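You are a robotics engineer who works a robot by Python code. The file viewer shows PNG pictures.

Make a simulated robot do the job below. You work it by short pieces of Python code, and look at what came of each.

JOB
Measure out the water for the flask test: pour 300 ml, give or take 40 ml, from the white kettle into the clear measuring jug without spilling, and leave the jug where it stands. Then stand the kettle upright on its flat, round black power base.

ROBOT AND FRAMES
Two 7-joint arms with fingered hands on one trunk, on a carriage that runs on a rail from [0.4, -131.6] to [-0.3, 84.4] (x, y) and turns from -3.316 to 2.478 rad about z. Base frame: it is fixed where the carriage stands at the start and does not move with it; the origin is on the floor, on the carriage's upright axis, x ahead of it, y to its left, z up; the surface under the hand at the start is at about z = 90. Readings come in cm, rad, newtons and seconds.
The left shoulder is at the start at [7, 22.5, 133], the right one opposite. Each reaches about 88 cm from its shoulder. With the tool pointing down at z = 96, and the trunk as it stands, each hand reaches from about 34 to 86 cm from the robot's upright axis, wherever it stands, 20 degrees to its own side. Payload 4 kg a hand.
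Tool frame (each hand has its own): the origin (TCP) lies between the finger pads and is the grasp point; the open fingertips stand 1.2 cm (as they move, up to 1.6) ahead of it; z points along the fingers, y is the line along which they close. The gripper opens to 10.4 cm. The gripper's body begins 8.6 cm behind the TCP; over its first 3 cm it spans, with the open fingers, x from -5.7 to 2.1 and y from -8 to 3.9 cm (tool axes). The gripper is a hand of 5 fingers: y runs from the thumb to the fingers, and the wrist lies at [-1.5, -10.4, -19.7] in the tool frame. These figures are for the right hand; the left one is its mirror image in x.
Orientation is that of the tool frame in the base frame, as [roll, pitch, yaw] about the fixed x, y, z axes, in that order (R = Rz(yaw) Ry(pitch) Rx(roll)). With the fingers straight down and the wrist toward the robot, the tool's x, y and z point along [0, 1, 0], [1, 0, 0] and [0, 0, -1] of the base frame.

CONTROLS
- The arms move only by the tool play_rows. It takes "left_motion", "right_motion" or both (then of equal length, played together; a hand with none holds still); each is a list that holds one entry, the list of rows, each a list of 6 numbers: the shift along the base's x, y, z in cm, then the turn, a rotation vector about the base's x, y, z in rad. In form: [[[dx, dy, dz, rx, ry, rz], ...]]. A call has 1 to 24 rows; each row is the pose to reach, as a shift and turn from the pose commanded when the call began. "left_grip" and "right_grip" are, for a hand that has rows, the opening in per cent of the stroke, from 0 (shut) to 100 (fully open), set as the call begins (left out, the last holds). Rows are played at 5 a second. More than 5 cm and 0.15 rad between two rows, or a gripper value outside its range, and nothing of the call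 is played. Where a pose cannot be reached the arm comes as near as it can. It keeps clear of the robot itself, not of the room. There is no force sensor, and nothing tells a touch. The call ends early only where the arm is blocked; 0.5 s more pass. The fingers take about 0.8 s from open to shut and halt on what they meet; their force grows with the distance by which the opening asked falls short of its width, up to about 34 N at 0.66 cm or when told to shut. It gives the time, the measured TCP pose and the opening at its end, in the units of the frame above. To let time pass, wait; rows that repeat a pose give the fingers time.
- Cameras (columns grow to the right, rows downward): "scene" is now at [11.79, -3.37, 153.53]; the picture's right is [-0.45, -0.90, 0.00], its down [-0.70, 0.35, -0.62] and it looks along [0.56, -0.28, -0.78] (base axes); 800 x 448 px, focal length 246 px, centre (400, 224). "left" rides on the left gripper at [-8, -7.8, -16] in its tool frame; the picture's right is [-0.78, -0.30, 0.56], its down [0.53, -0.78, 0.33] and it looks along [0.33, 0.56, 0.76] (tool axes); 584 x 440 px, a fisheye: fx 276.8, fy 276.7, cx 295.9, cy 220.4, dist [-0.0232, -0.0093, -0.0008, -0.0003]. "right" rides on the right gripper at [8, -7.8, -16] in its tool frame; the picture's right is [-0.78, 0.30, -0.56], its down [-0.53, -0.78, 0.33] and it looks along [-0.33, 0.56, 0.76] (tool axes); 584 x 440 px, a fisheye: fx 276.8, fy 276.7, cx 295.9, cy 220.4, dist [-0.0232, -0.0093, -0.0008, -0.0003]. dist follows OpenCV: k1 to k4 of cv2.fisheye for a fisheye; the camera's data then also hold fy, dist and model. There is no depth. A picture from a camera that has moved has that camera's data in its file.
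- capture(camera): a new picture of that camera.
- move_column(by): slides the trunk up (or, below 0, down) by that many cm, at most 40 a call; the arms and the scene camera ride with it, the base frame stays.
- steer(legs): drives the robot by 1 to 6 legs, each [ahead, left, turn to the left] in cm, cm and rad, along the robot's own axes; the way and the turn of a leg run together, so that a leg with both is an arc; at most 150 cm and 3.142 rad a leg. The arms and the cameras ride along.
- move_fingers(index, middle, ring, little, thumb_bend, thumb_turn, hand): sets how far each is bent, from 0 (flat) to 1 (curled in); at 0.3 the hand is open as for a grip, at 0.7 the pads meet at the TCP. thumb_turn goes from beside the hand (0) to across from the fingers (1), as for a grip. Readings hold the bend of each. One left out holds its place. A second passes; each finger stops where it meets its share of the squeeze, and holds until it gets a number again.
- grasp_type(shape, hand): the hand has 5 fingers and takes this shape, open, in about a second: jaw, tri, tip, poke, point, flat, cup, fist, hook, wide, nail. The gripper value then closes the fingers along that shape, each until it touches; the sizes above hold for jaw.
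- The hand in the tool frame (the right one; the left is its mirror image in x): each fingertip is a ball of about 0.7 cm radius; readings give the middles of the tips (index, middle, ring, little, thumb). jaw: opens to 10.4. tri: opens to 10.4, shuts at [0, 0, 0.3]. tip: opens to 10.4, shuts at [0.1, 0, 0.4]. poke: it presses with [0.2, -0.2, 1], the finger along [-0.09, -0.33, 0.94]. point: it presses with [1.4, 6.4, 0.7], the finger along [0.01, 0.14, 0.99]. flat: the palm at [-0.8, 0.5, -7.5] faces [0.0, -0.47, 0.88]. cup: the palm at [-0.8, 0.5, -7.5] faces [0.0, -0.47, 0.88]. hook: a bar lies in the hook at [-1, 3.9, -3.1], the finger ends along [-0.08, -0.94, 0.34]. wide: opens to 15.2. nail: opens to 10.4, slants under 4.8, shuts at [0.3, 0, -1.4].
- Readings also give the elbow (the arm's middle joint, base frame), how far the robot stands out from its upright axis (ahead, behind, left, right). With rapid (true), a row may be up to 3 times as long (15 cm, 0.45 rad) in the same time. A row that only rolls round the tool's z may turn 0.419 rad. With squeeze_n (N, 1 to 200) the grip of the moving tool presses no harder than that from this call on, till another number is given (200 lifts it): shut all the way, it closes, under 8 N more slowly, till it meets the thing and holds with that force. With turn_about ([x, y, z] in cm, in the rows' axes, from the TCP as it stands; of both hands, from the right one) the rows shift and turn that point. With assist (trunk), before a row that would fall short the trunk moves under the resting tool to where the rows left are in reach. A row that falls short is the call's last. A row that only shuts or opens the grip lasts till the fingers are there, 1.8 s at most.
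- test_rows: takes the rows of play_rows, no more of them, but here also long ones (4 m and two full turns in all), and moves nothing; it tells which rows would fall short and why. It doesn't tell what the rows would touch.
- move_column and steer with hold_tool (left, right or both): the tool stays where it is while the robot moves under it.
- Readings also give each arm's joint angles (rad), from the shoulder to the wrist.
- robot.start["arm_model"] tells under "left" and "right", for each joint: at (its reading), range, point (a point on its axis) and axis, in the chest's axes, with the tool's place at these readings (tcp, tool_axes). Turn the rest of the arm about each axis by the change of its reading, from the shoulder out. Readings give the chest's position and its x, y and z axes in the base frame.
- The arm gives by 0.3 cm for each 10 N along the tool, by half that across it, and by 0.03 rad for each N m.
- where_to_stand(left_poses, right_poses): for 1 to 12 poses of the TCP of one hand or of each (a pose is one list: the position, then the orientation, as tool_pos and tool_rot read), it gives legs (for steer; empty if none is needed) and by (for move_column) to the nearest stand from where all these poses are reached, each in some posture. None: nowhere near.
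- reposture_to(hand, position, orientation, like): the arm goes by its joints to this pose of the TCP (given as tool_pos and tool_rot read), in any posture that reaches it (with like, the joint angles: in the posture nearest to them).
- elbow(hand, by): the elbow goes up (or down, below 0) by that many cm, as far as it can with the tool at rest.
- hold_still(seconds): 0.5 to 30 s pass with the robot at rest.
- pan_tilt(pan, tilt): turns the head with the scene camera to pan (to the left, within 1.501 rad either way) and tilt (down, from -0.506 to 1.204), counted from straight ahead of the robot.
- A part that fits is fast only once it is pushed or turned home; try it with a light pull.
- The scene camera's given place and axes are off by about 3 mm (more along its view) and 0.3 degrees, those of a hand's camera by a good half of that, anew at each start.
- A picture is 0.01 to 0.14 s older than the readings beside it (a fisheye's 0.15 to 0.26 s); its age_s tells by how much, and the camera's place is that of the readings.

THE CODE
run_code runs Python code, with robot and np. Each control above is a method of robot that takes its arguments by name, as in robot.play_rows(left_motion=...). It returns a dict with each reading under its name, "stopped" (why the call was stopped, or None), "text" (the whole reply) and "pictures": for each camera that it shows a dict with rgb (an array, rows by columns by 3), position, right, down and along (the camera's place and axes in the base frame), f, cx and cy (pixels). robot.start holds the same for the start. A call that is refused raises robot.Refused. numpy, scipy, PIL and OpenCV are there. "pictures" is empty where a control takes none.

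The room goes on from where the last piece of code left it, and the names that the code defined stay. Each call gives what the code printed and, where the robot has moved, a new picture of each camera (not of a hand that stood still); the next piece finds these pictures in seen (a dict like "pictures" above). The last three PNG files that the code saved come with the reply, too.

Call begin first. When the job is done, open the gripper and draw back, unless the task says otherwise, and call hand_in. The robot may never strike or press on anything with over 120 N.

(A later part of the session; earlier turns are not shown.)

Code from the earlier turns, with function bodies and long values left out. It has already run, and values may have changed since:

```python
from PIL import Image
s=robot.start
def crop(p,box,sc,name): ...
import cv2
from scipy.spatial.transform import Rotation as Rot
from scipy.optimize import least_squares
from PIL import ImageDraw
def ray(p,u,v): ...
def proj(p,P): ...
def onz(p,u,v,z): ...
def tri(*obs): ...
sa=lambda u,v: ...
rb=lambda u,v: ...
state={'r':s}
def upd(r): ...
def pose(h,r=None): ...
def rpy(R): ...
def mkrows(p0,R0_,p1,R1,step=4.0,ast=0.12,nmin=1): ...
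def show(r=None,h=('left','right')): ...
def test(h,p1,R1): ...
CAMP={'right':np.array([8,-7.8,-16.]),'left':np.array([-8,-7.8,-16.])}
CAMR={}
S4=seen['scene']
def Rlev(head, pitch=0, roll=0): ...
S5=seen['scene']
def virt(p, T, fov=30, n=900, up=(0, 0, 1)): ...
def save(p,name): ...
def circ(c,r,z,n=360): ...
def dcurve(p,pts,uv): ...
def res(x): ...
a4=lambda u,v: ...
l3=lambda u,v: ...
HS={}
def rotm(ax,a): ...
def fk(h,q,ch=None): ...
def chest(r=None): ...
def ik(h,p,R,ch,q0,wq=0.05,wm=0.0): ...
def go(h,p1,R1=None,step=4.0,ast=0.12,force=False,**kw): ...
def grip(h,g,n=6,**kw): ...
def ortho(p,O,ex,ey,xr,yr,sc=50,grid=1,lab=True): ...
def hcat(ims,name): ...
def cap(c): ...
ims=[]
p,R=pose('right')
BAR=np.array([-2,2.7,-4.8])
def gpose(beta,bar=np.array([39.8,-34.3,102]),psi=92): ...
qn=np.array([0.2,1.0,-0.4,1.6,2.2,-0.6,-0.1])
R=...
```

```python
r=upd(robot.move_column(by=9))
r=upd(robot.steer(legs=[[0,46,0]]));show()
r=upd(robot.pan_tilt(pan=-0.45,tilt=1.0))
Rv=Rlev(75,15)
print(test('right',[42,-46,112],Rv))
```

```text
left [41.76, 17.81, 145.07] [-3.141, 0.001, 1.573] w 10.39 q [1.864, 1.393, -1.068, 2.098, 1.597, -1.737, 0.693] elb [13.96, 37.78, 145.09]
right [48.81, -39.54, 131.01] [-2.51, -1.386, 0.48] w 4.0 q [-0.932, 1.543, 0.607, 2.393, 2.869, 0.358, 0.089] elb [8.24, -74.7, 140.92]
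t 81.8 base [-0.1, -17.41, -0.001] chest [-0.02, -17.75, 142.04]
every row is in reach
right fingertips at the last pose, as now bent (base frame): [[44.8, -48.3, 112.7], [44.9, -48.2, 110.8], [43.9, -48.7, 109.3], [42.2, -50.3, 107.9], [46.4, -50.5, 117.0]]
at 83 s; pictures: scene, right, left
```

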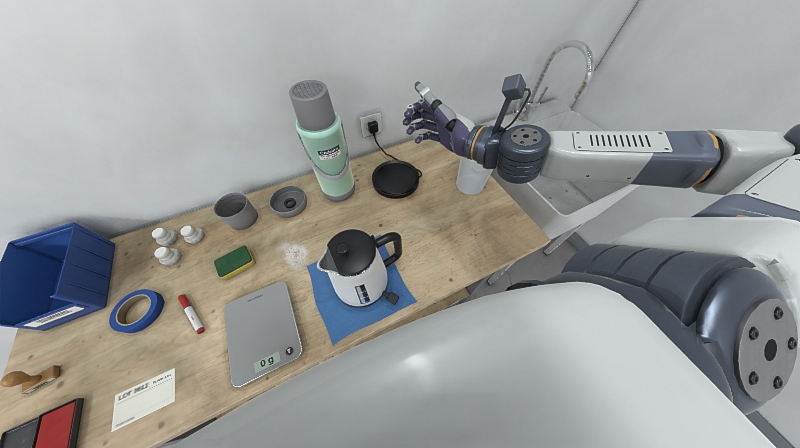

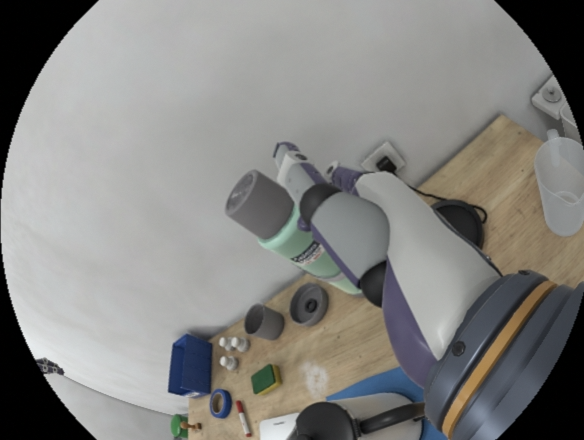

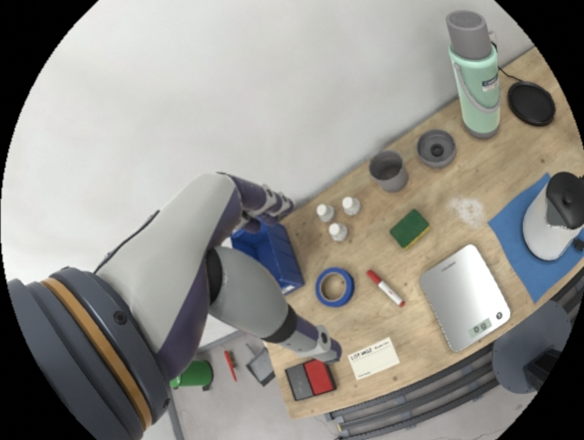

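```python
r=go('right',[42,-47,112],Rlev(75,15));show(h='right')
r=go('right',[39,-45,102],Rlev(62,10));show(h='right')
upd(robot.hold_still(seconds=0.5))
K1=cap('right');S6=cap('scene')
save(virt(K1,[39.5,-26,101],55),'a.png')
```

```text
right [41.85, -46.95, 112.15] [-2.491, -1.311, 0.66] w 4.0 q [-0.661, 0.944, 0.218, 1.976, 2.368, -0.442, -0.019] elb [-3.29, -67.91, 125.26]
t 84.8 base [-0.11, -17.41, -0.001] chest [-0.03, -17.61, 142.04]
right [38.91, -45.07, 102.17] [-2.53, -1.395, 0.473] w 4.0 q [-0.628, 0.459, 0.171, 1.831, 2.309, -0.48, -0.363] elb [-9.23, -55.49, 116.43]
t 86.7 base [-0.1, -17.41, -0.001] chest [-0.02, -17.63, 141.98]
at 87 s; pictures: scene, right, a.png
```

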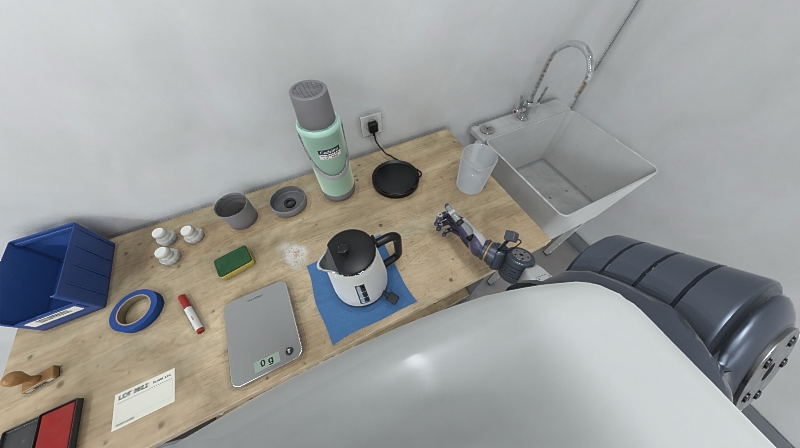

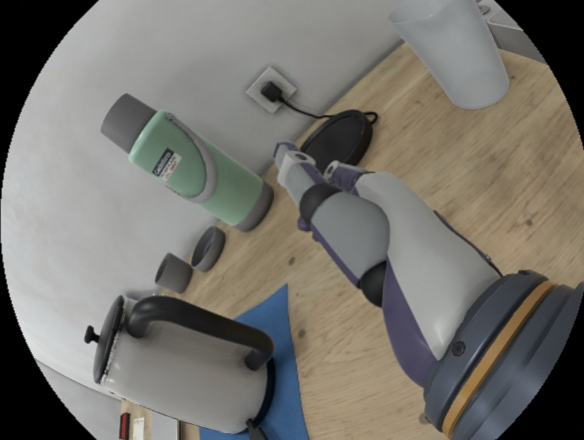

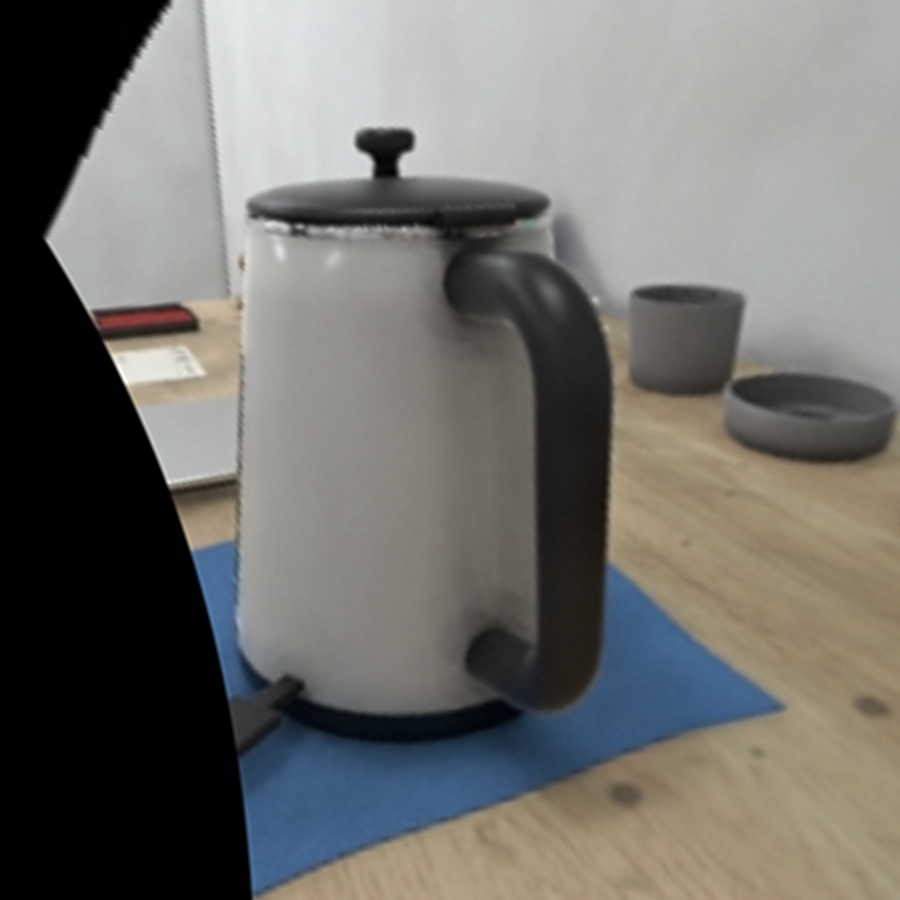

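```python
r=go('right',[39,-44,112],Rlev(62,15))
r=go('right',[41,-42,110],Rlev(103,18));show(h='right')
upd(robot.hold_still(seconds=0.5))
K2=cap('right')
save(virt(K2,[39.5,-26,101],50),'a.png')
ortho(K1,[39.7,0,0],[0,-1,0],[0,0,1],(12,39),(88,115),sc=35).save('b.png')
```

```text
right [40.97, -42.17, 109.89] [-2.498, -1.256, 1.154] w 4.0 q [-0.206, 1.044, -0.18, 1.758, 2.34, -0.853, -0.072] elb [5.38, -69.35, 124.44]
t 90.5 base [-0.1, -17.41, -0.001] chest [-0.06, -17.61, 141.97]
at 91 s; pictures: scene, right, a.png, b.png
```

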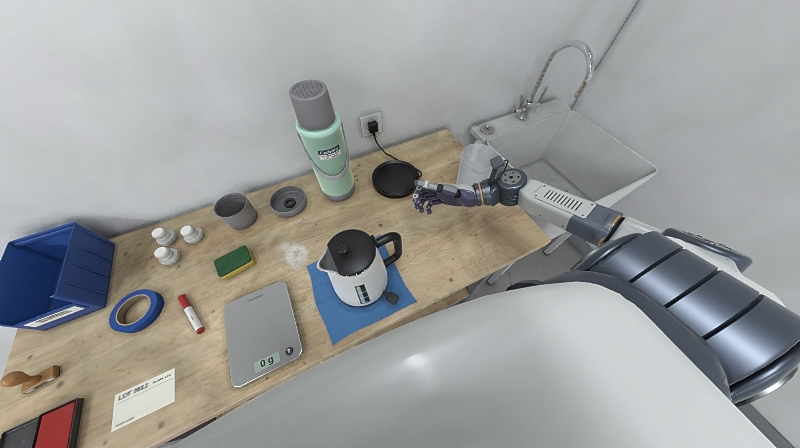

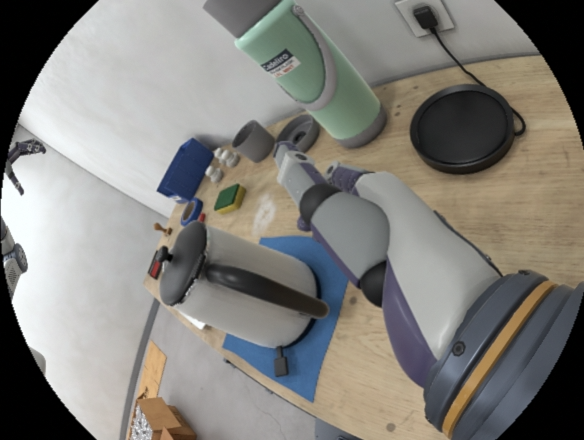

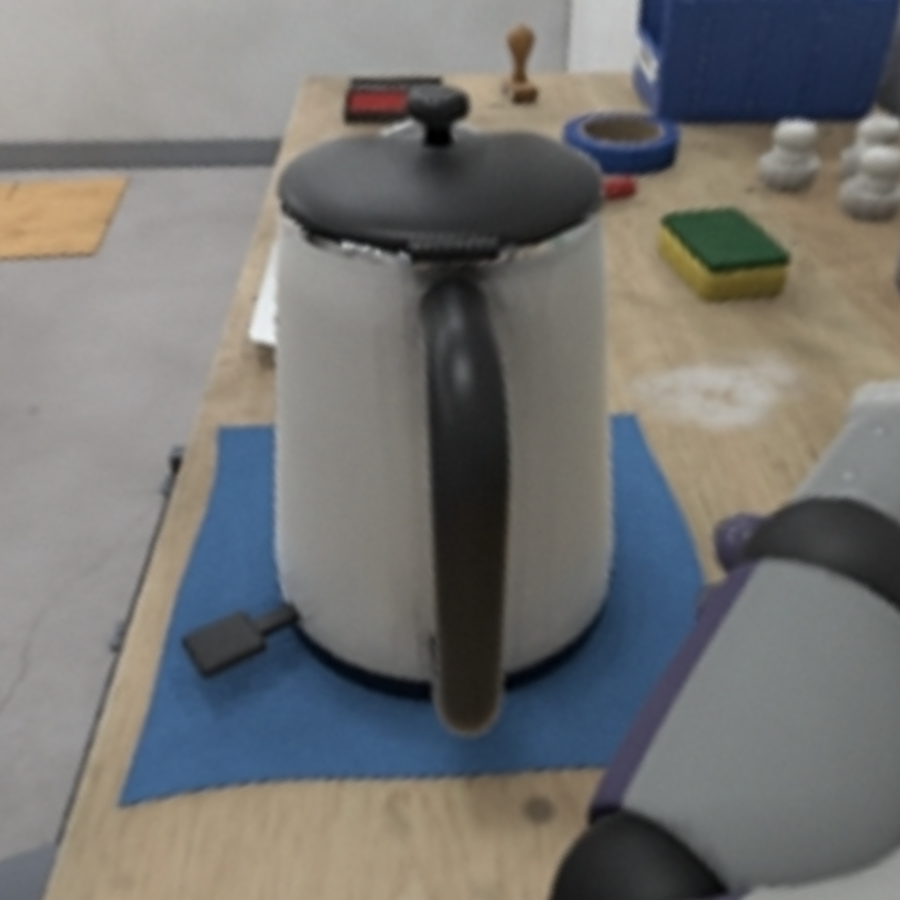

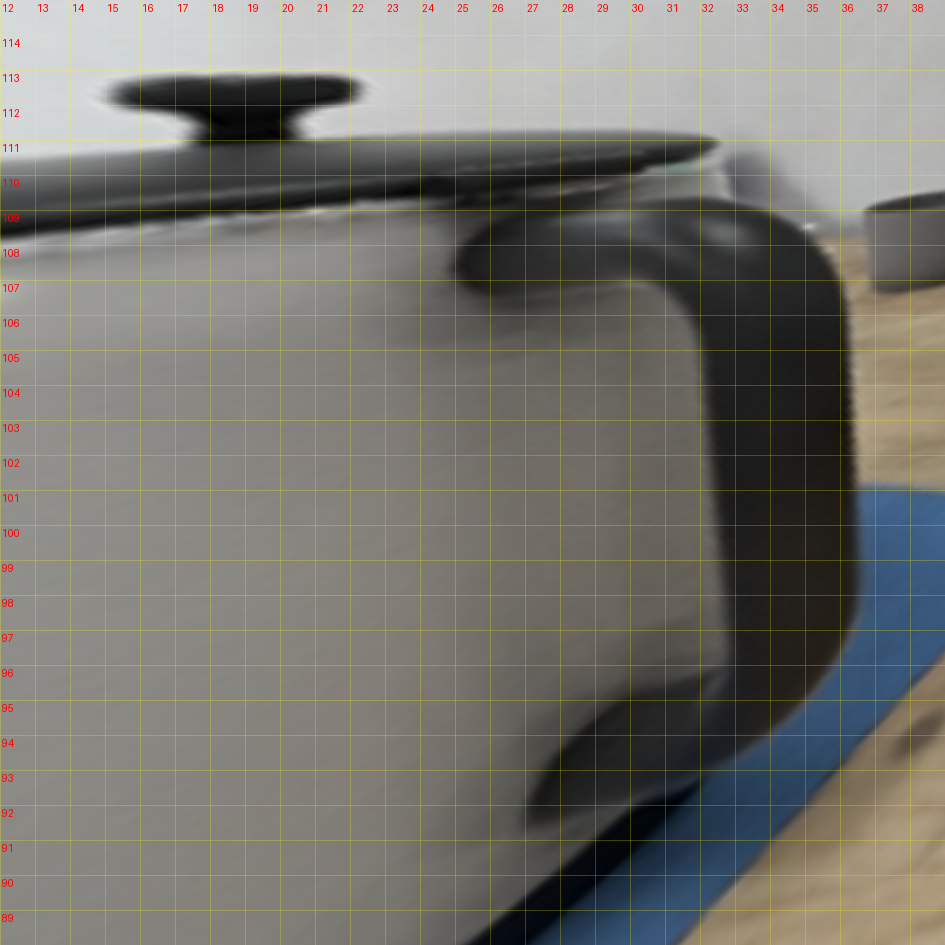

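```python
VK1=virt(K1,[39.5,-26,101],55);VK2=virt(K2,[39.5,-26,101],50)
def plane(p,a,b):
    o,d1=ray(p,*a);_,d2=ray(p,*b);n=np.cross(d1,d2);n/=np.linalg.norm(n);return n,n@o
n1,c1=plane(VK1,(573,400),(570,620));n2,c2=plane(VK2,(470,450),(470,660))
for z in (96,99,102,105):
    X=np.linalg.solve([n1,n2,[0,0,1]],[c1,c2,z]);print(X,'width',75*np.linalg.norm(X-K1['position'])/VK1['f'],77*np.linalg.norm(X-K2['position'])/VK2['f'],proj(VK1,X),proj(VK2,X))
print('knob',tri((VK1,385,136),(VK2,439,97)),'hinge',tri((VK1,478,215),(VK2,455,248)),'spot',tri((VK1,626,794),(VK2,538,810)))
# body: tangent silhouettes of a cone
sil=[(VK1,[(246,260),(241,400),(237,600),(553,235)]),(VK2,[(279,240),(277,400),(275,540),(604,230),(608,400),(612,540)])]
sil.append((S4,[a4(*x)[1:] for x in[(198,455),(245,610),(628,385),(665,500)]]))
def raycone(p,u,v,x):
    o,d=ray(p,u,v);t=np.linspace(10,90,1600);P=o+t[:,None]*d
    return np.min(np.hypot(P[:,0]-x[0],P[:,1]-x[1])-(x[2]+(x[3]-x[2])*(P[:,2]-92)/17.4))
f=least_squares(lambda x:[raycone(p,u,v,x) for p,l in sil for u,v in l],[39.4,-22,7,5.6]);print(f.x,f.fun)
KB=f.x
def overlay(p,curves,name=None,col=(255,0,0)):
    im=Image.fromarray(p['rgb']);d=ImageDraw.Draw(im)
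    for c in curves:
        q=proj(p,c)
        if len(q)==1:d.ellipse([q[0,0]-3,q[0,1]-3,q[0,0]+3,q[0,1]+3],outline=col)
        else:
            for a in q:d.point(tuple(a),fill=col);d.point((a[0]+1,a[1]),fill=col)
    if name:im.save(name)
    return im
cs=[circ(KB,KB[2],92),circ(KB,KB[3],109.4),circ(KB,6.6,90.1)]
hcat([overlay(VK1,cs),overlay(VK2,cs)],'a.png')
hcat([ortho(p,[39.8,0,0],[0,-1,0],[0,0,1],(11,38),(88,115),sc=30) for p in (S4,S5)],'b.png')
```

```text
[ 39.931 -34.563  96.   ] width 2.600189256984326 2.7754003377418344 [[569.297 671.589]] [[470.    710.495]]
[ 39.903 -34.4    99.   ] width 2.4696694909949 2.602339997056641 [[570.402 590.499]] [[470.   647.53]]
[ 39.874 -34.237 102.   ] width 2.3608170112136637 2.440582915582459 [[571.585 503.739]] [[470.    577.797]]
[ 39.845 -34.075 105.   ] width 2.2767417221088406 2.2925229676917436 [[572.854 410.693]] [[470.    500.142]]
knob (array([ 39.33 , -19.935, 112.624]), [0.08, 0.08]) hinge (array([ 39.639, -27.864, 110.201]), [0.07, 0.07]) spot (array([ 42.654, -34.592,  89.925]), [0.08, 0.08])
[ 39.368 -21.397   8.031   6.094] [-0.073 -0.038 -0.12   0.041  0.     0.024  0.06  -0.087 -0.059  0.003  0.115  0.042  0.088  0.002]
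at 91 s; pictures: a.png, b.png
```

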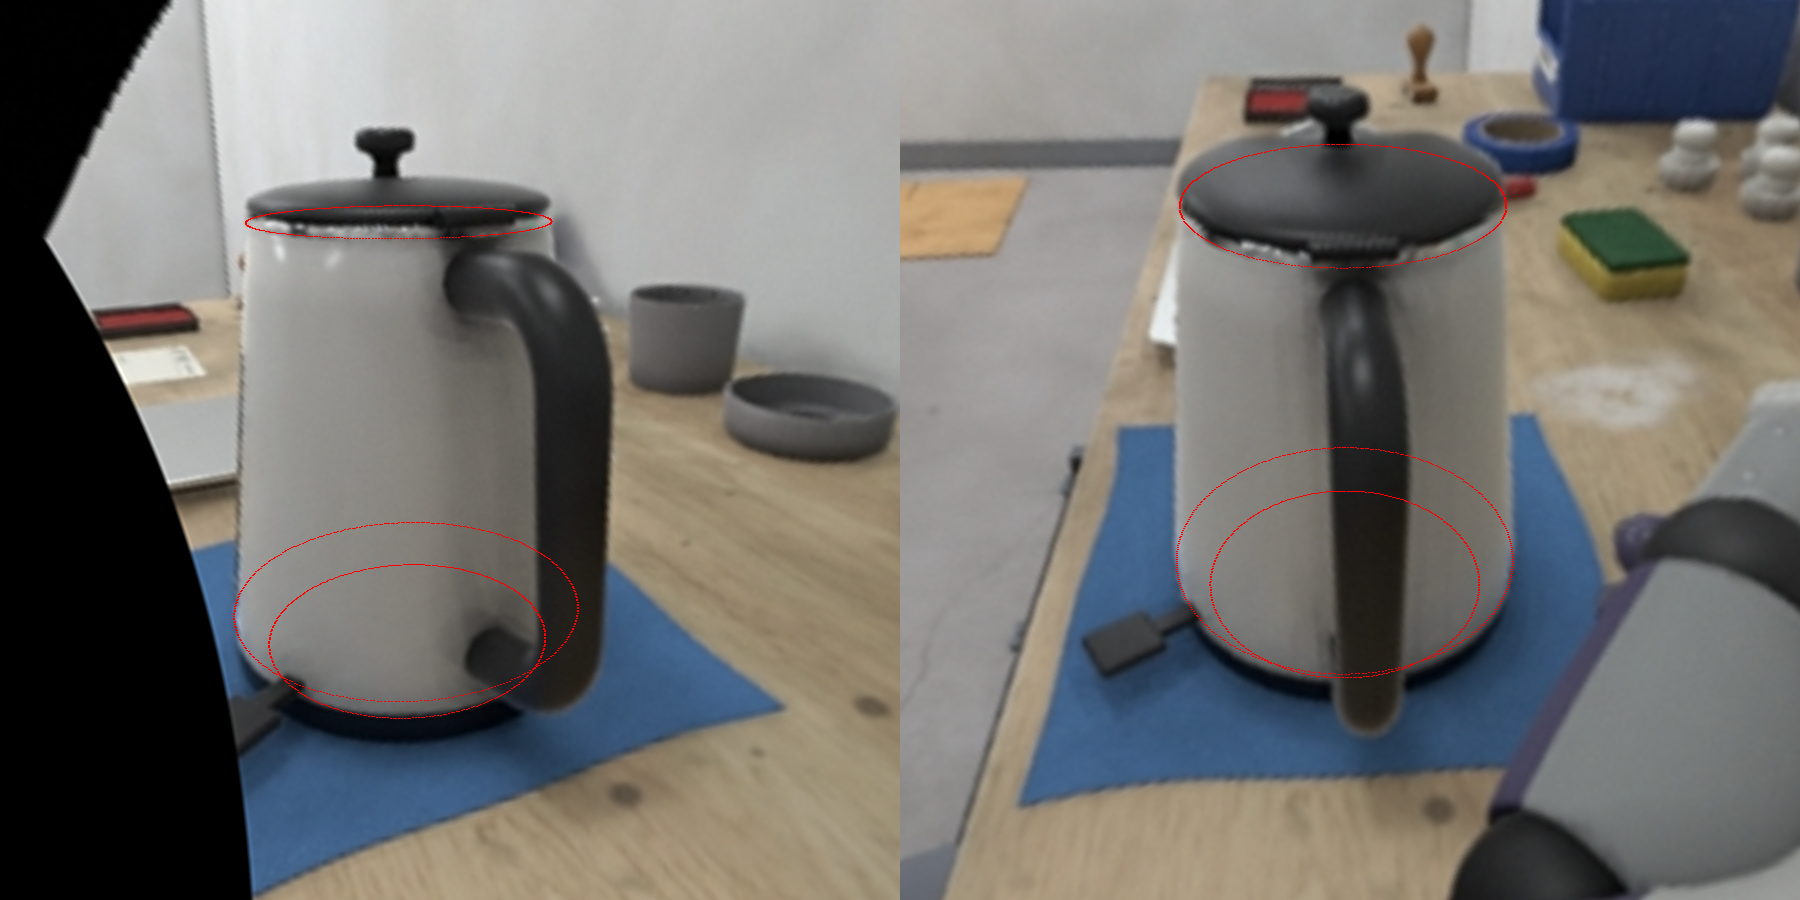

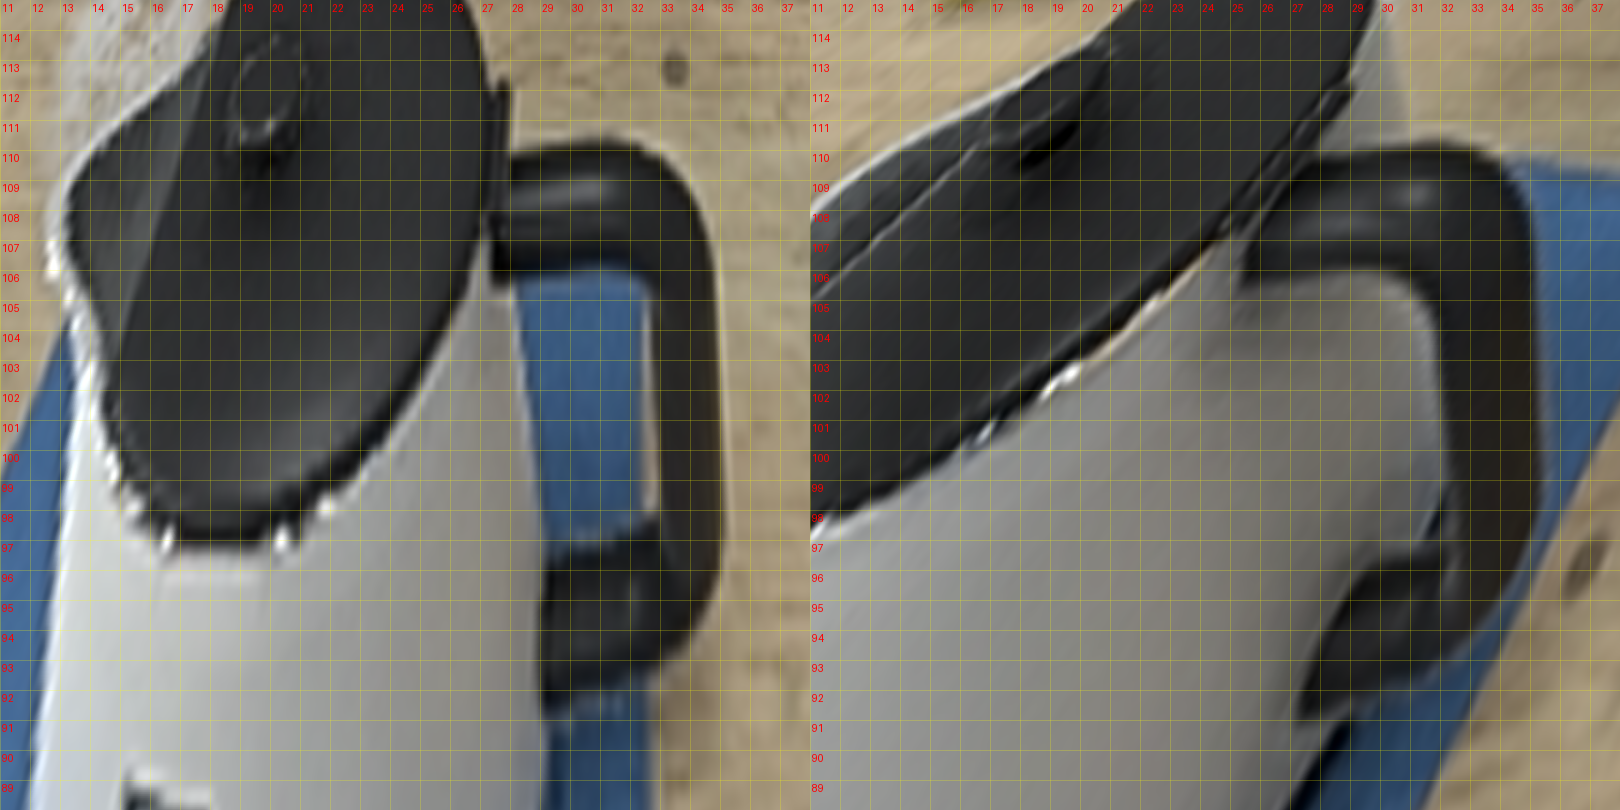

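```python
sc_,rc_,rr=HS['hook'];p,R=pose('right',rr)
V=virt(sc_,p+R@[0,0,-6],36)
for n,a,b in (('base ball',(540,452),(380,283)),('mid ball',(450,368),(320,203)),('ip',(388,312),(298,165)),('tip',(345,280),(286,148))):
    X,e=tri((V,*a),(rc_,*b));print(n,R.T@(X-p),e)
# left camera: a pose to watch the grip from above
def lookpose(h,C,T,pix,upw,uppix):
    # tool pose with the camera at C, T seen at pixel pix, world direction upw along the image direction uppix
    pc=dict(s['pictures'][h]);pc.update(position=np.zeros(3),right=np.array([1.,0,0]),down=np.array([0,1.,0]),along=np.array([0,0,1.]))
    d=ray(pc,*pix)[1];d2=ray(pc,pix[0]+uppix[0],pix[1]+uppix[1])[1]-d
    w=np.array(T,float)-C;w/=np.linalg.norm(w)
    def fr(a,b):
        b=np.array(b,float);b=b-a*(a@b);b/=np.linalg.norm(b);return np.stack([a,b,np.cross(a,b)],1)
    Rc=fr(w,upw)@fr(d,d2).T
    Rt=Rc@CAMR[h].T;Rt=Rot.from_matrix(Rt).as_matrix()
    return np.array(C)-Rt@CAMP[h],Rt
ch=chest();ql=np.array(state['r']['left_joint angles'])
for ang in range(0,360,30):
    C=np.array([50,-25,134.]);P,Rt=lookpose('left',C,[40,-33,104],(400,170),[0,-1,0],(np.cos(np.radians(ang)),np.sin(np.radians(ang))))
    q,e,m=ik('left',P,Rt,ch,ql,wq=0.01,wm=0.3);print(ang,P,'wrist',P+Rt@[1.5,-10.4,-19.7],round(e,2),round(m,2),q.round(2))
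```

```text
base ball [ 0.683 -2.65  -9.025] [0.06, 0.06]
mid ball [ 3.039  0.89  -6.679] [0.06, 0.06]
ip [ 4.334  3.826 -5.001] [0.02, 0.02]
tip [ 5.138  5.77  -3.71 ] [0.03, 0.03]
0 [ 37.757 -22.719 118.911] wrist [ 46.063 -16.411 138.653] 0.0 0.63 [ 1.58  0.36 -1.68  1.78  1.88 -1.37  1.98]
30 [ 35.801 -26.874 120.671] wrist [ 43.434 -19.89  140.457] 0.0 0.46 [ 1.73  0.25 -1.79  1.8   2.06 -1.25  2.54]
60 [ 36.279 -31.806 121.827] wrist [ 42.99  -24.549 141.847] 0.0 0.1 [ 1.98  0.04 -2.01  1.7   2.45 -1.03  2.91]
90 [ 39.183 -36.014 121.981] wrist [ 45.    -28.997 142.363] 4.31 0.01 [ 2.07 -0.14 -2.21  1.48  2.85 -1.    2.99]
120 [ 43.545 -38.237 121.12 ] wrist [ 48.767 -31.882 141.877] 16.32 0.01 [ 1.82 -0.14 -2.23  1.11  2.85 -1.16  2.99]
150 [ 48.09  -38.059 119.558] wrist [ 53.147 -32.578 140.602] 0.0 0.22 [ 1.5  -0.18 -1.5   1.03  1.94 -1.43 -1.84]
180 [ 51.779 -35.652 117.686] wrist [ 57.116 -31.046 138.871] 0.01 0.19 [ 1.47 -0.21 -1.5   0.85  1.9  -1.43 -1.48]
210 [ 53.733 -31.492 115.925] wrist [ 59.744 -27.563 137.066] 0.0 0.25 [ 1.44 -0.15 -1.5   0.82  1.85 -1.42 -1.05]
240 [ 53.251 -26.558 114.77 ] wrist [ 60.183 -22.901 135.676] 0.0 0.39 [ 1.43 -0.01 -1.52  0.97  1.79 -1.4  -0.51]
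270 [ 50.343 -22.353 114.618] wrist [ 58.169 -18.456 135.162] 0.0 0.56 [ 1.43  0.16 -1.56  1.21  1.77 -1.39  0.1 ]
300 [ 45.983 -20.136 115.48 ] wrist [ 54.403 -15.576 135.65 ] 0.0 0.63 [ 1.47  0.3  -1.62  1.45  1.77 -1.38  0.73]
330 [ 41.443 -20.315 117.041] wrist [ 50.027 -14.882 136.923] 0.0 0.62 [ 1.52  0.37 -1.65  1.66  1.8  -1.38  1.36]
at 91 s; pictures: none, as the robot has not moved
```

```python
upd(robot.grasp_type(shape='fist',hand='left'))
C=np.array([52,-26,138.]);P,Rt=lookpose('left',C,[40,-33,104],(400,170),[0,-1,0],(np.cos(-0.15),np.sin(-0.15)))
print(P,rpy(Rt))
r=go('left',P+[0,8,8],Rt);r=go('left',P,Rt);show(h='left')
BETA=3
Rg=Rlev(92.2+BETA)
BARW=np.array([39.85,-34.05,104.8])
def barpose(y,z,dz=0): return BARW+[0,0,dz]-Rg@np.array([0,y,z])
print(barpose(-1,5),barpose(-1,-4.4),barpose(2.7,-4.6))
r=go('right',barpose(-1,5),Rg);show(h='right')
r=upd(robot.move_fingers(hand='right',little=0.5,thumb_turn=0.0));print(r['right_fingertips'],r['right_bend'])
upd(robot.hold_still(seconds=0.5))
LL=cap('left');save(virt(LL,[40,-35,104],40,up=(1,0,0)),'a.png')
```

```text
[ 40.47  -21.798 122.763] [-2.1851706339058534, -0.045883989189353436, 2.013545082346589]
left [40.38, -21.66, 122.99] [-2.191, -0.043, 2.012] w 0.0 q [1.578, 0.328, -1.559, 1.665, 1.888, -1.56, 1.787] elb [39.79, 13.91, 142.14]
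t 97.7 base [-0.1, -17.41, -0.001] chest [0.08, -17.57, 142.22]
[ 41.299 -38.939 104.8  ] [ 40.447 -29.577 104.8  ] [ 36.744 -29.714 104.8  ]
right [41.39, -38.94, 104.82] [1.498, -1.568, -2.977] w 4.0 q [-0.222, 0.672, -0.141, 1.532, 2.466, -0.969, -0.417] elb [3.07, -61.04, 115.5]
t 98.7 base [-0.1, -17.41, -0.001] chest [0.2, -17.6, 142.04]
[[0.82, 3.32, -1.58], [-1.0, 3.64, -1.12], [-2.78, 3.11, -1.41], [-4.55, 1.57, -1.79], [5.08, 5.13, -4.85]] [0.59, 0.53, 0.58, 0.68, 0.75, 0.09]
at 101 s; pictures: scene, right, left, a.png
```

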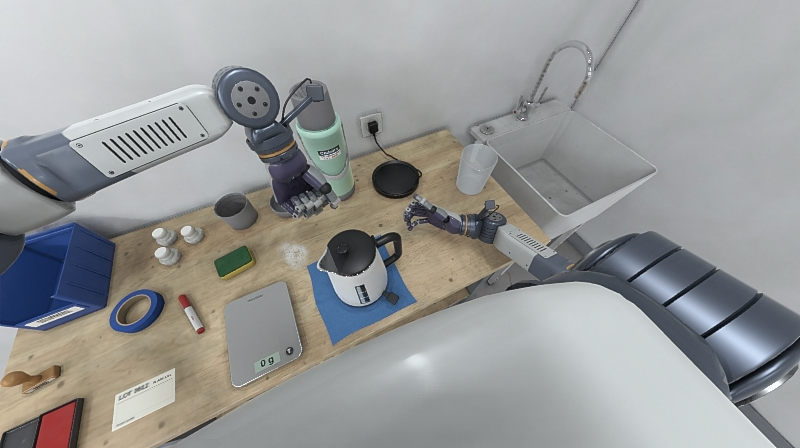

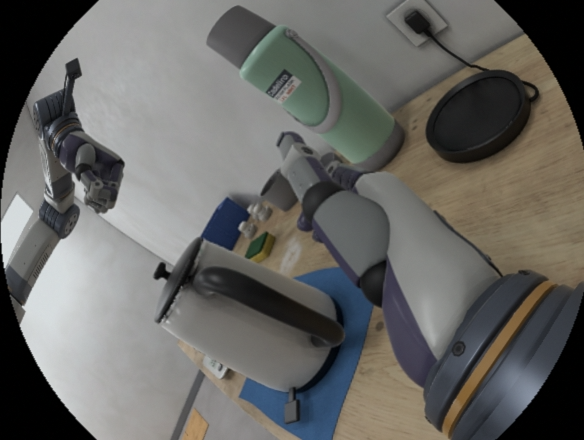

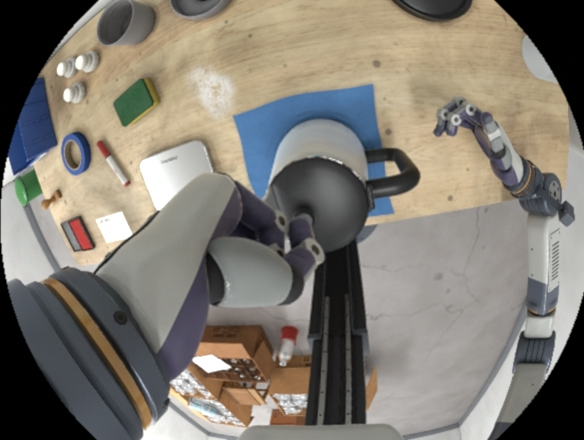

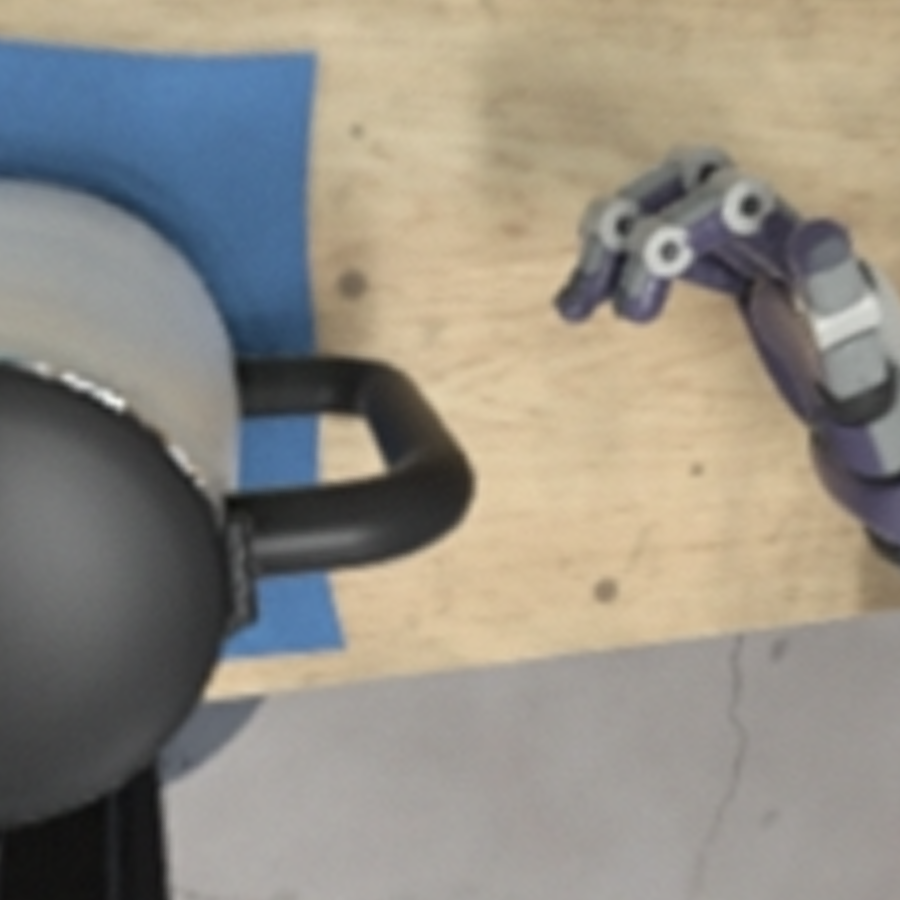

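```python
r=go('right',barpose(-1.1,-4.3),Rg,step=1.5);show(h='right')
r=upd(robot.hold_still(seconds=0.5));print(r['right_fingertips'])
LL=cap('left');RR=cap('right')
hcat([Image.fromarray(virt(LL,[40,-33,104],32,n=800,up=(1,0,0))['rgb']),Image.fromarray(virt(RR,[40,-33,103],60,n=800)['rgb'])],'a.png')
```

```text
right [40.67, -29.68, 104.88] [3.016, -1.568, 1.788] w 4.14 q [-0.222, 0.572, -0.265, 1.679, 2.34, -0.763, -0.386] elb [2.82, -58.3, 113.45]
t 102.6 base [-0.1, -17.41, -0.001] chest [0.19, -17.64, 141.99]
[[0.82, 3.32, -1.58], [-1.0, 3.64, -1.12], [-2.78, 3.11, -1.41], [-4.99, 3.43, -1.2], [5.08, 5.13, -4.85]]
at 103 s; pictures: scene, right, a.png
```

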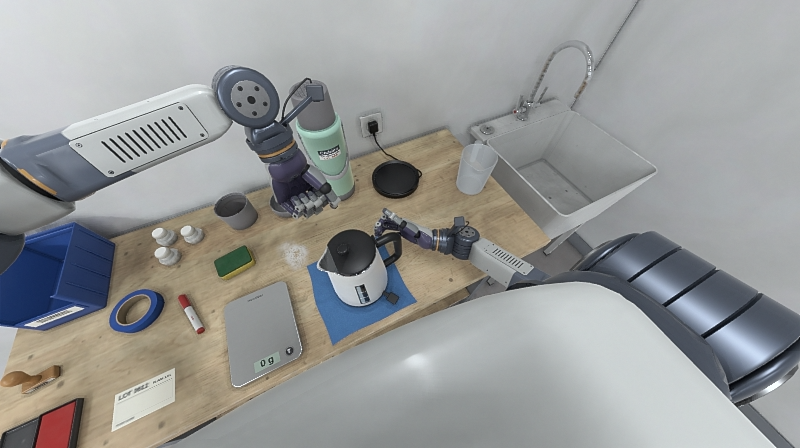

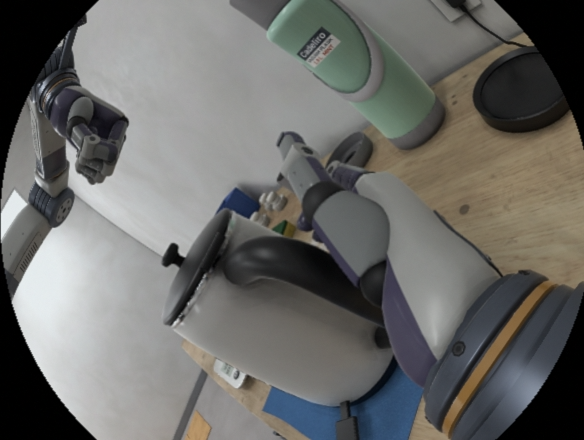

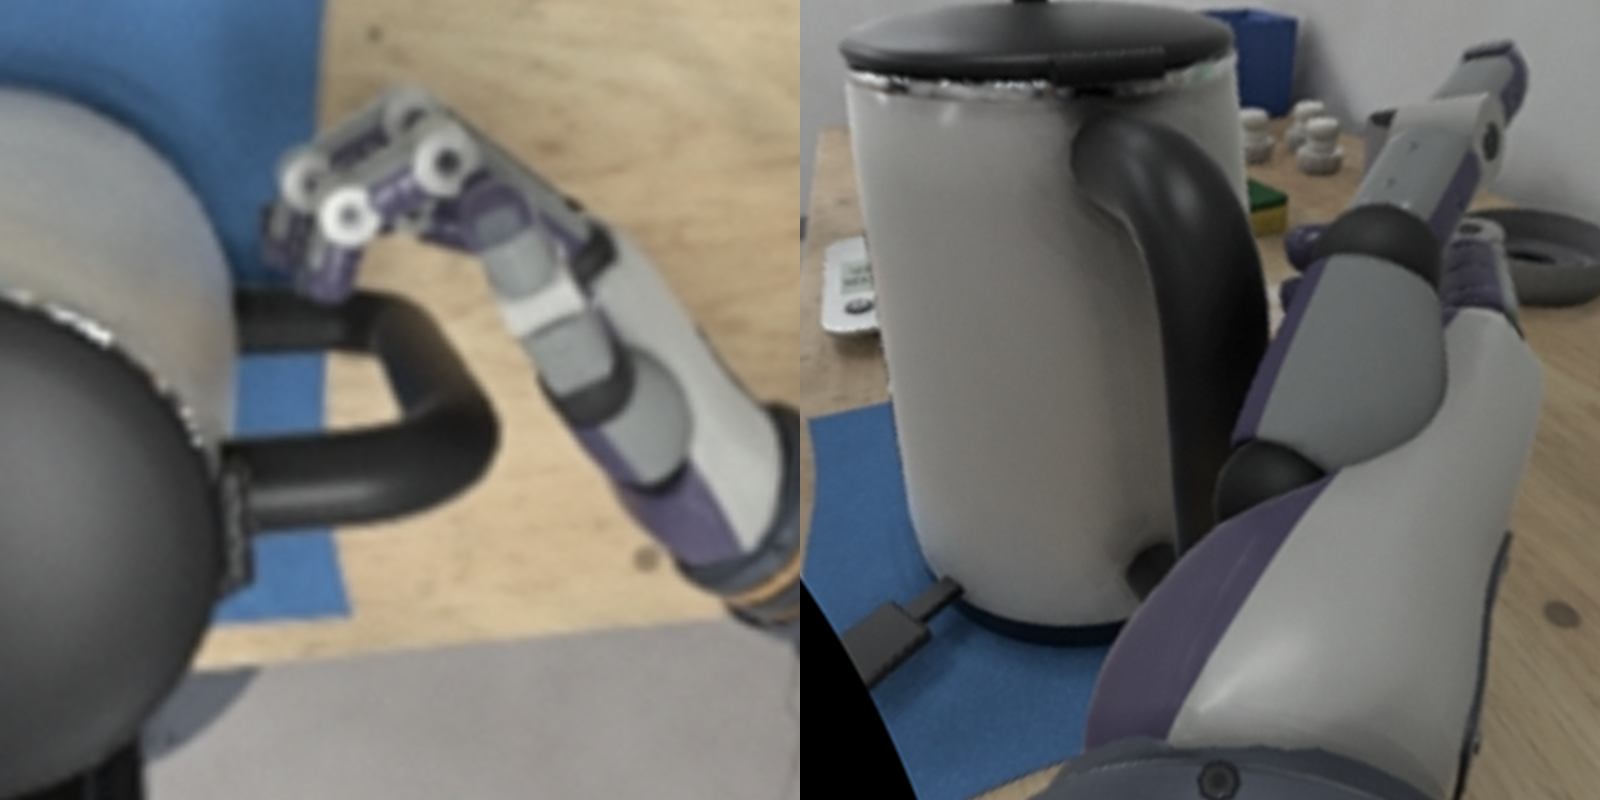

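```python
def look2(T=[40,-33,104],name='a.png'):
    global LL,RR
    r=upd(robot.hold_still(seconds=0.5));print('tips',r['right_fingertips'],r['right_bend'],r['right_gripper_width'])
    LL=cap('left');RR=cap('right')
    hcat([Image.fromarray(virt(LL,T,32,n=800,up=(1,0,0))['rgb']),Image.fromarray(virt(RR,T,60,n=800)['rgb'])],name)
r=go('right',barpose(2.4,-4.3),Rg,step=0.7);show(h='right')
look2()
```

```text
right [37.07, -30.16, 104.71] [0.999, -1.565, -2.478] w 4.14 q [-0.339, 0.579, -0.222, 1.744, 2.368, -0.777, -0.445] elb [-0.53, -58.34, 114.16]
t 104.7 base [-0.1, -17.41, -0.001] chest [0.2, -17.64, 142.01]
tips [[0.82, 3.32, -1.58], [-1.0, 3.64, -1.12], [-2.78, 3.11, -1.41], [-5.02, 3.13, -1.16], [5.08, 5.13, -4.85]] [0.59, 0.53, 0.58, 0.51, 0.75, 0.09] 4.14
at 105 s; pictures: scene, right, a.png
```

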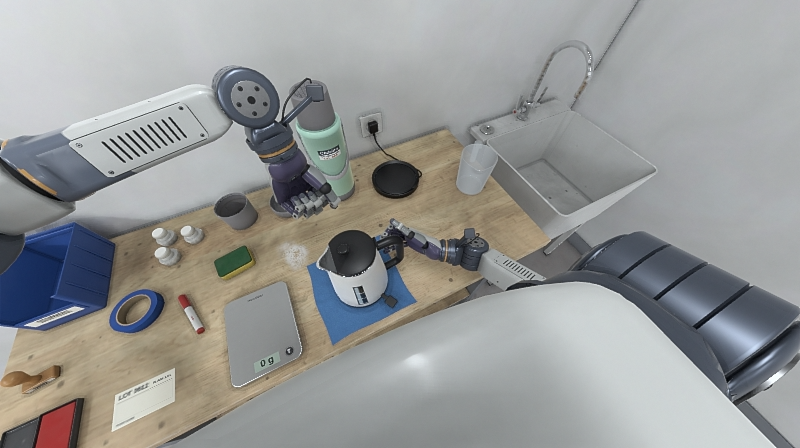

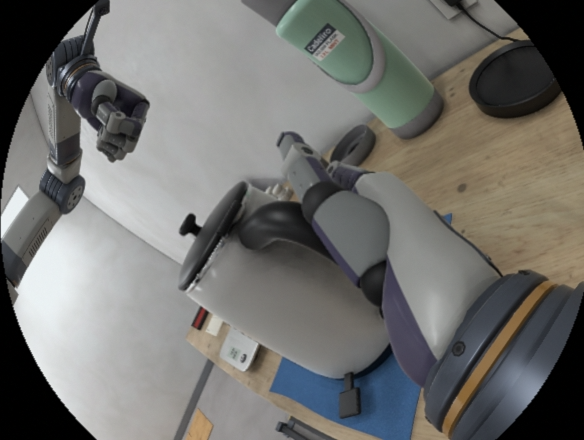

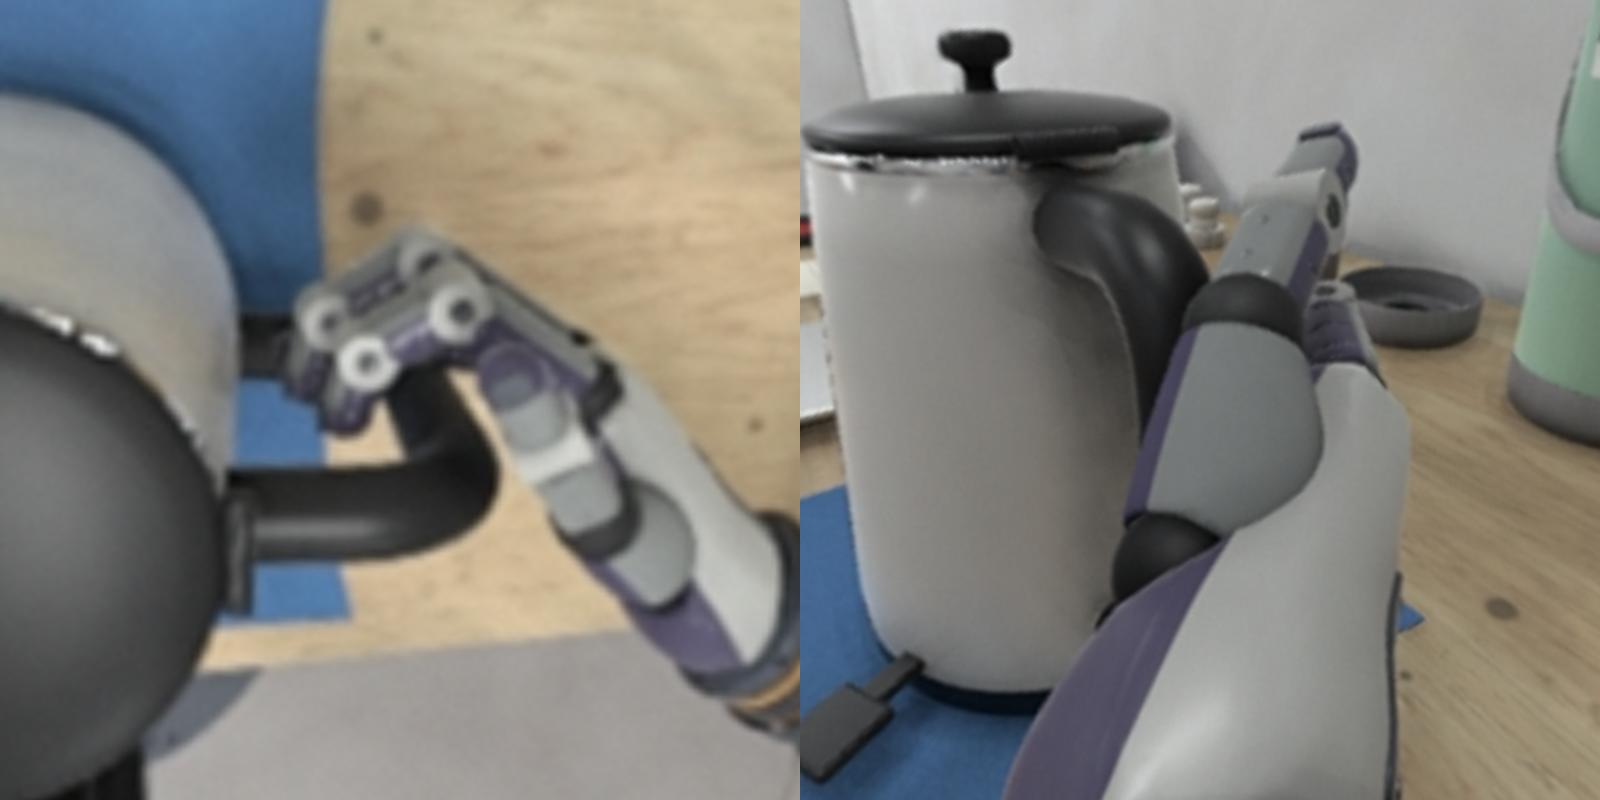

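```python
T=[40,-33,104]
VL=virt(LL,T,32,n=800,up=(1,0,0));VR=virt(RR,T,60,n=800)
print('hinge',tri((VL,238,553),(VR,268,140)))
print('knob on z',onz(VR,175,45,112.6), tri((VR,175,45),(LL,308,216)))
p,R=pose('right')
for n,a,b in (('ip ring',(560,455),(490,190)),('mid ball',(595,525),(440,310)),('base ball',(660,590),(365,560)),('pip',(460,312),(528,290))):
    X,e=tri((VL,*a),(VR,*b));print(n,R.T@(X-p),e)
for n,a in (('pip',(460,312)),('dip',(366,362)),('mcp',(600,388))): print(n,R.T@(onz(VL,*a,p[2]+1.5)-p))
print('little pip',R.T@(onz(VL,420,262,p[2]-1.0)-p))
print('top bar',[R.T@(onz(VL,*a,108.1)-p) for a in ((260,515),(350,513),(420,505))])
print('bottom bar',[R.T@(onz(VL,*a,94.6)-p) for a in ((245,345),(280,345))])
hcat([ortho(LL,p+R@[x,0,0],R[:,1],R[:,2],(-4,9),(-10,3),sc=55) for x in (0.8,-4.5)],'a.png')
```

```text
hinge (array([ 38.885, -28.125, 110.202]), [0.04, 0.04])
knob on z [ 33.998 -36.744 112.6  ] (array([ 39.154, -21.161, 112.313]), [0.25, 0.25])
ip ring [ 5.18   2.954 -5.631] [0.05, 0.05]
mid ball [ 3.582  0.319 -6.959] [0.13, 0.13]
base ball [ 1.246 -3.2   -9.434] [0.05, 0.05]
pip [ 2.068  5.77  -4.371] [0.15, 0.15]
pip [ 1.487  5.494 -4.387]
dip [ 1.483  4.588 -1.953]
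mcp [ 1.515  2.965 -7.857]
little pip [-1.018  6.222 -4.012]
top bar [array([3.375, 1.89 , 1.205]), array([ 3.385,  1.557, -0.903]), array([ 3.392,  1.459, -2.599])]
bottom bar [array([-10.121,   1.919,   0.157]), array([-10.116,   1.746,  -0.97 ])]
at 105 s; pictures: a.png
```

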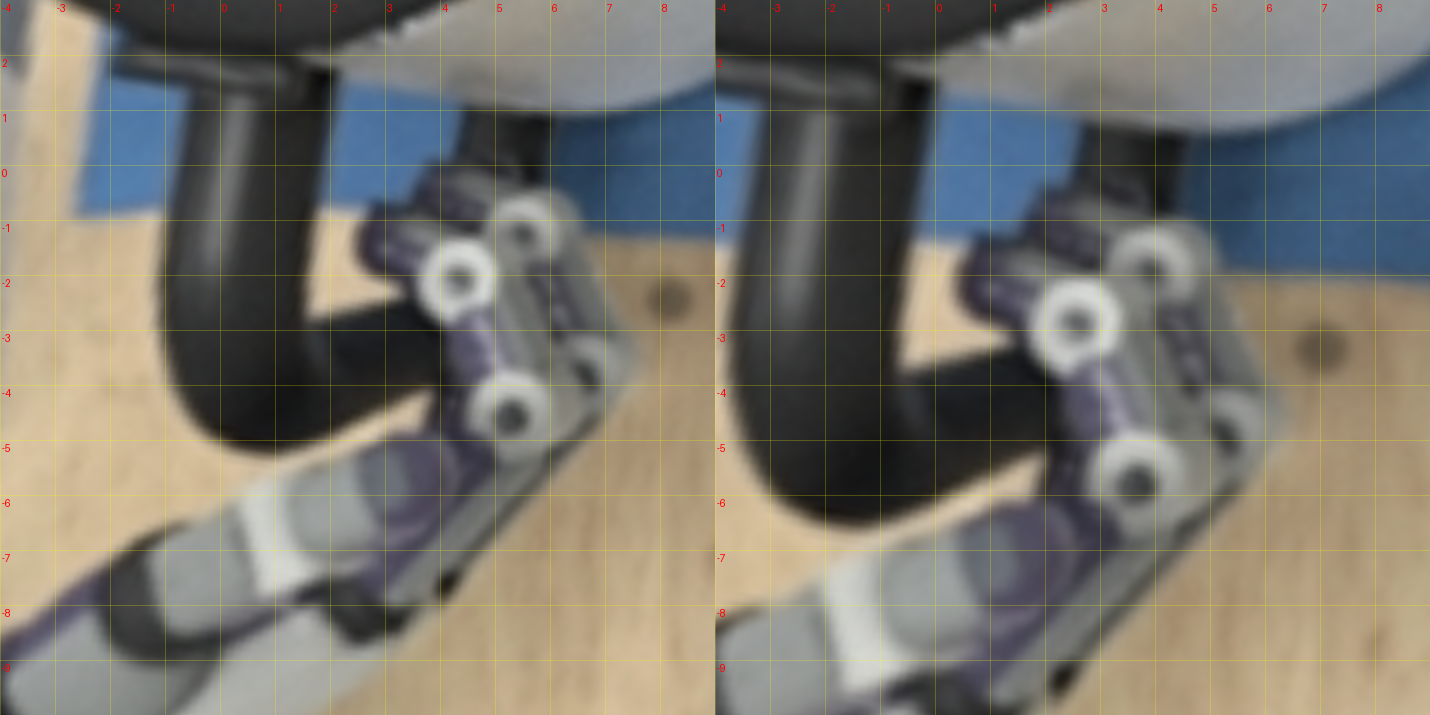

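```python
r=grip('right',100,n=5);print(r['right_fingertips'],r['right_shape'])
p,R=pose('right')
r=go('right',p+R@[0.15,-0.2,0.8],Rg,step=0.4);show(h='right')
look2()
p,R=pose('right')
hcat([ortho(LL,p+R@[x,0,0],R[:,1],R[:,2],(-4,9),(-10,3),sc=55) for x in (0.8,-4.5)],'b.png')
```

```text
[[0.82, 3.32, -1.58], [-1.0, 3.64, -1.12], [-2.78, 3.11, -1.41], [-4.78, 2.19, -2.93], [4.88, 4.87, -4.24]] hook
right [36.7, -29.19, 104.8] [-1.424, -1.561, -0.056] w 3.98 q [-0.346, 0.579, -0.237, 1.766, 2.351, -0.745, -0.426] elb [-1.05, -58.38, 114.46]
t 107.4 base [-0.1, -17.41, -0.001] chest [0.19, -17.63, 142.01]
tips [[0.82, 3.32, -1.58], [-1.0, 3.64, -1.12], [-2.78, 3.11, -1.41], [-4.78, 2.19, -2.93], [4.88, 4.87, -4.24]] [0.59, 0.53, 0.58, 0.67, 0.76, 0.13] 3.98
at 108 s; pictures: scene, right, a.png, b.png
```

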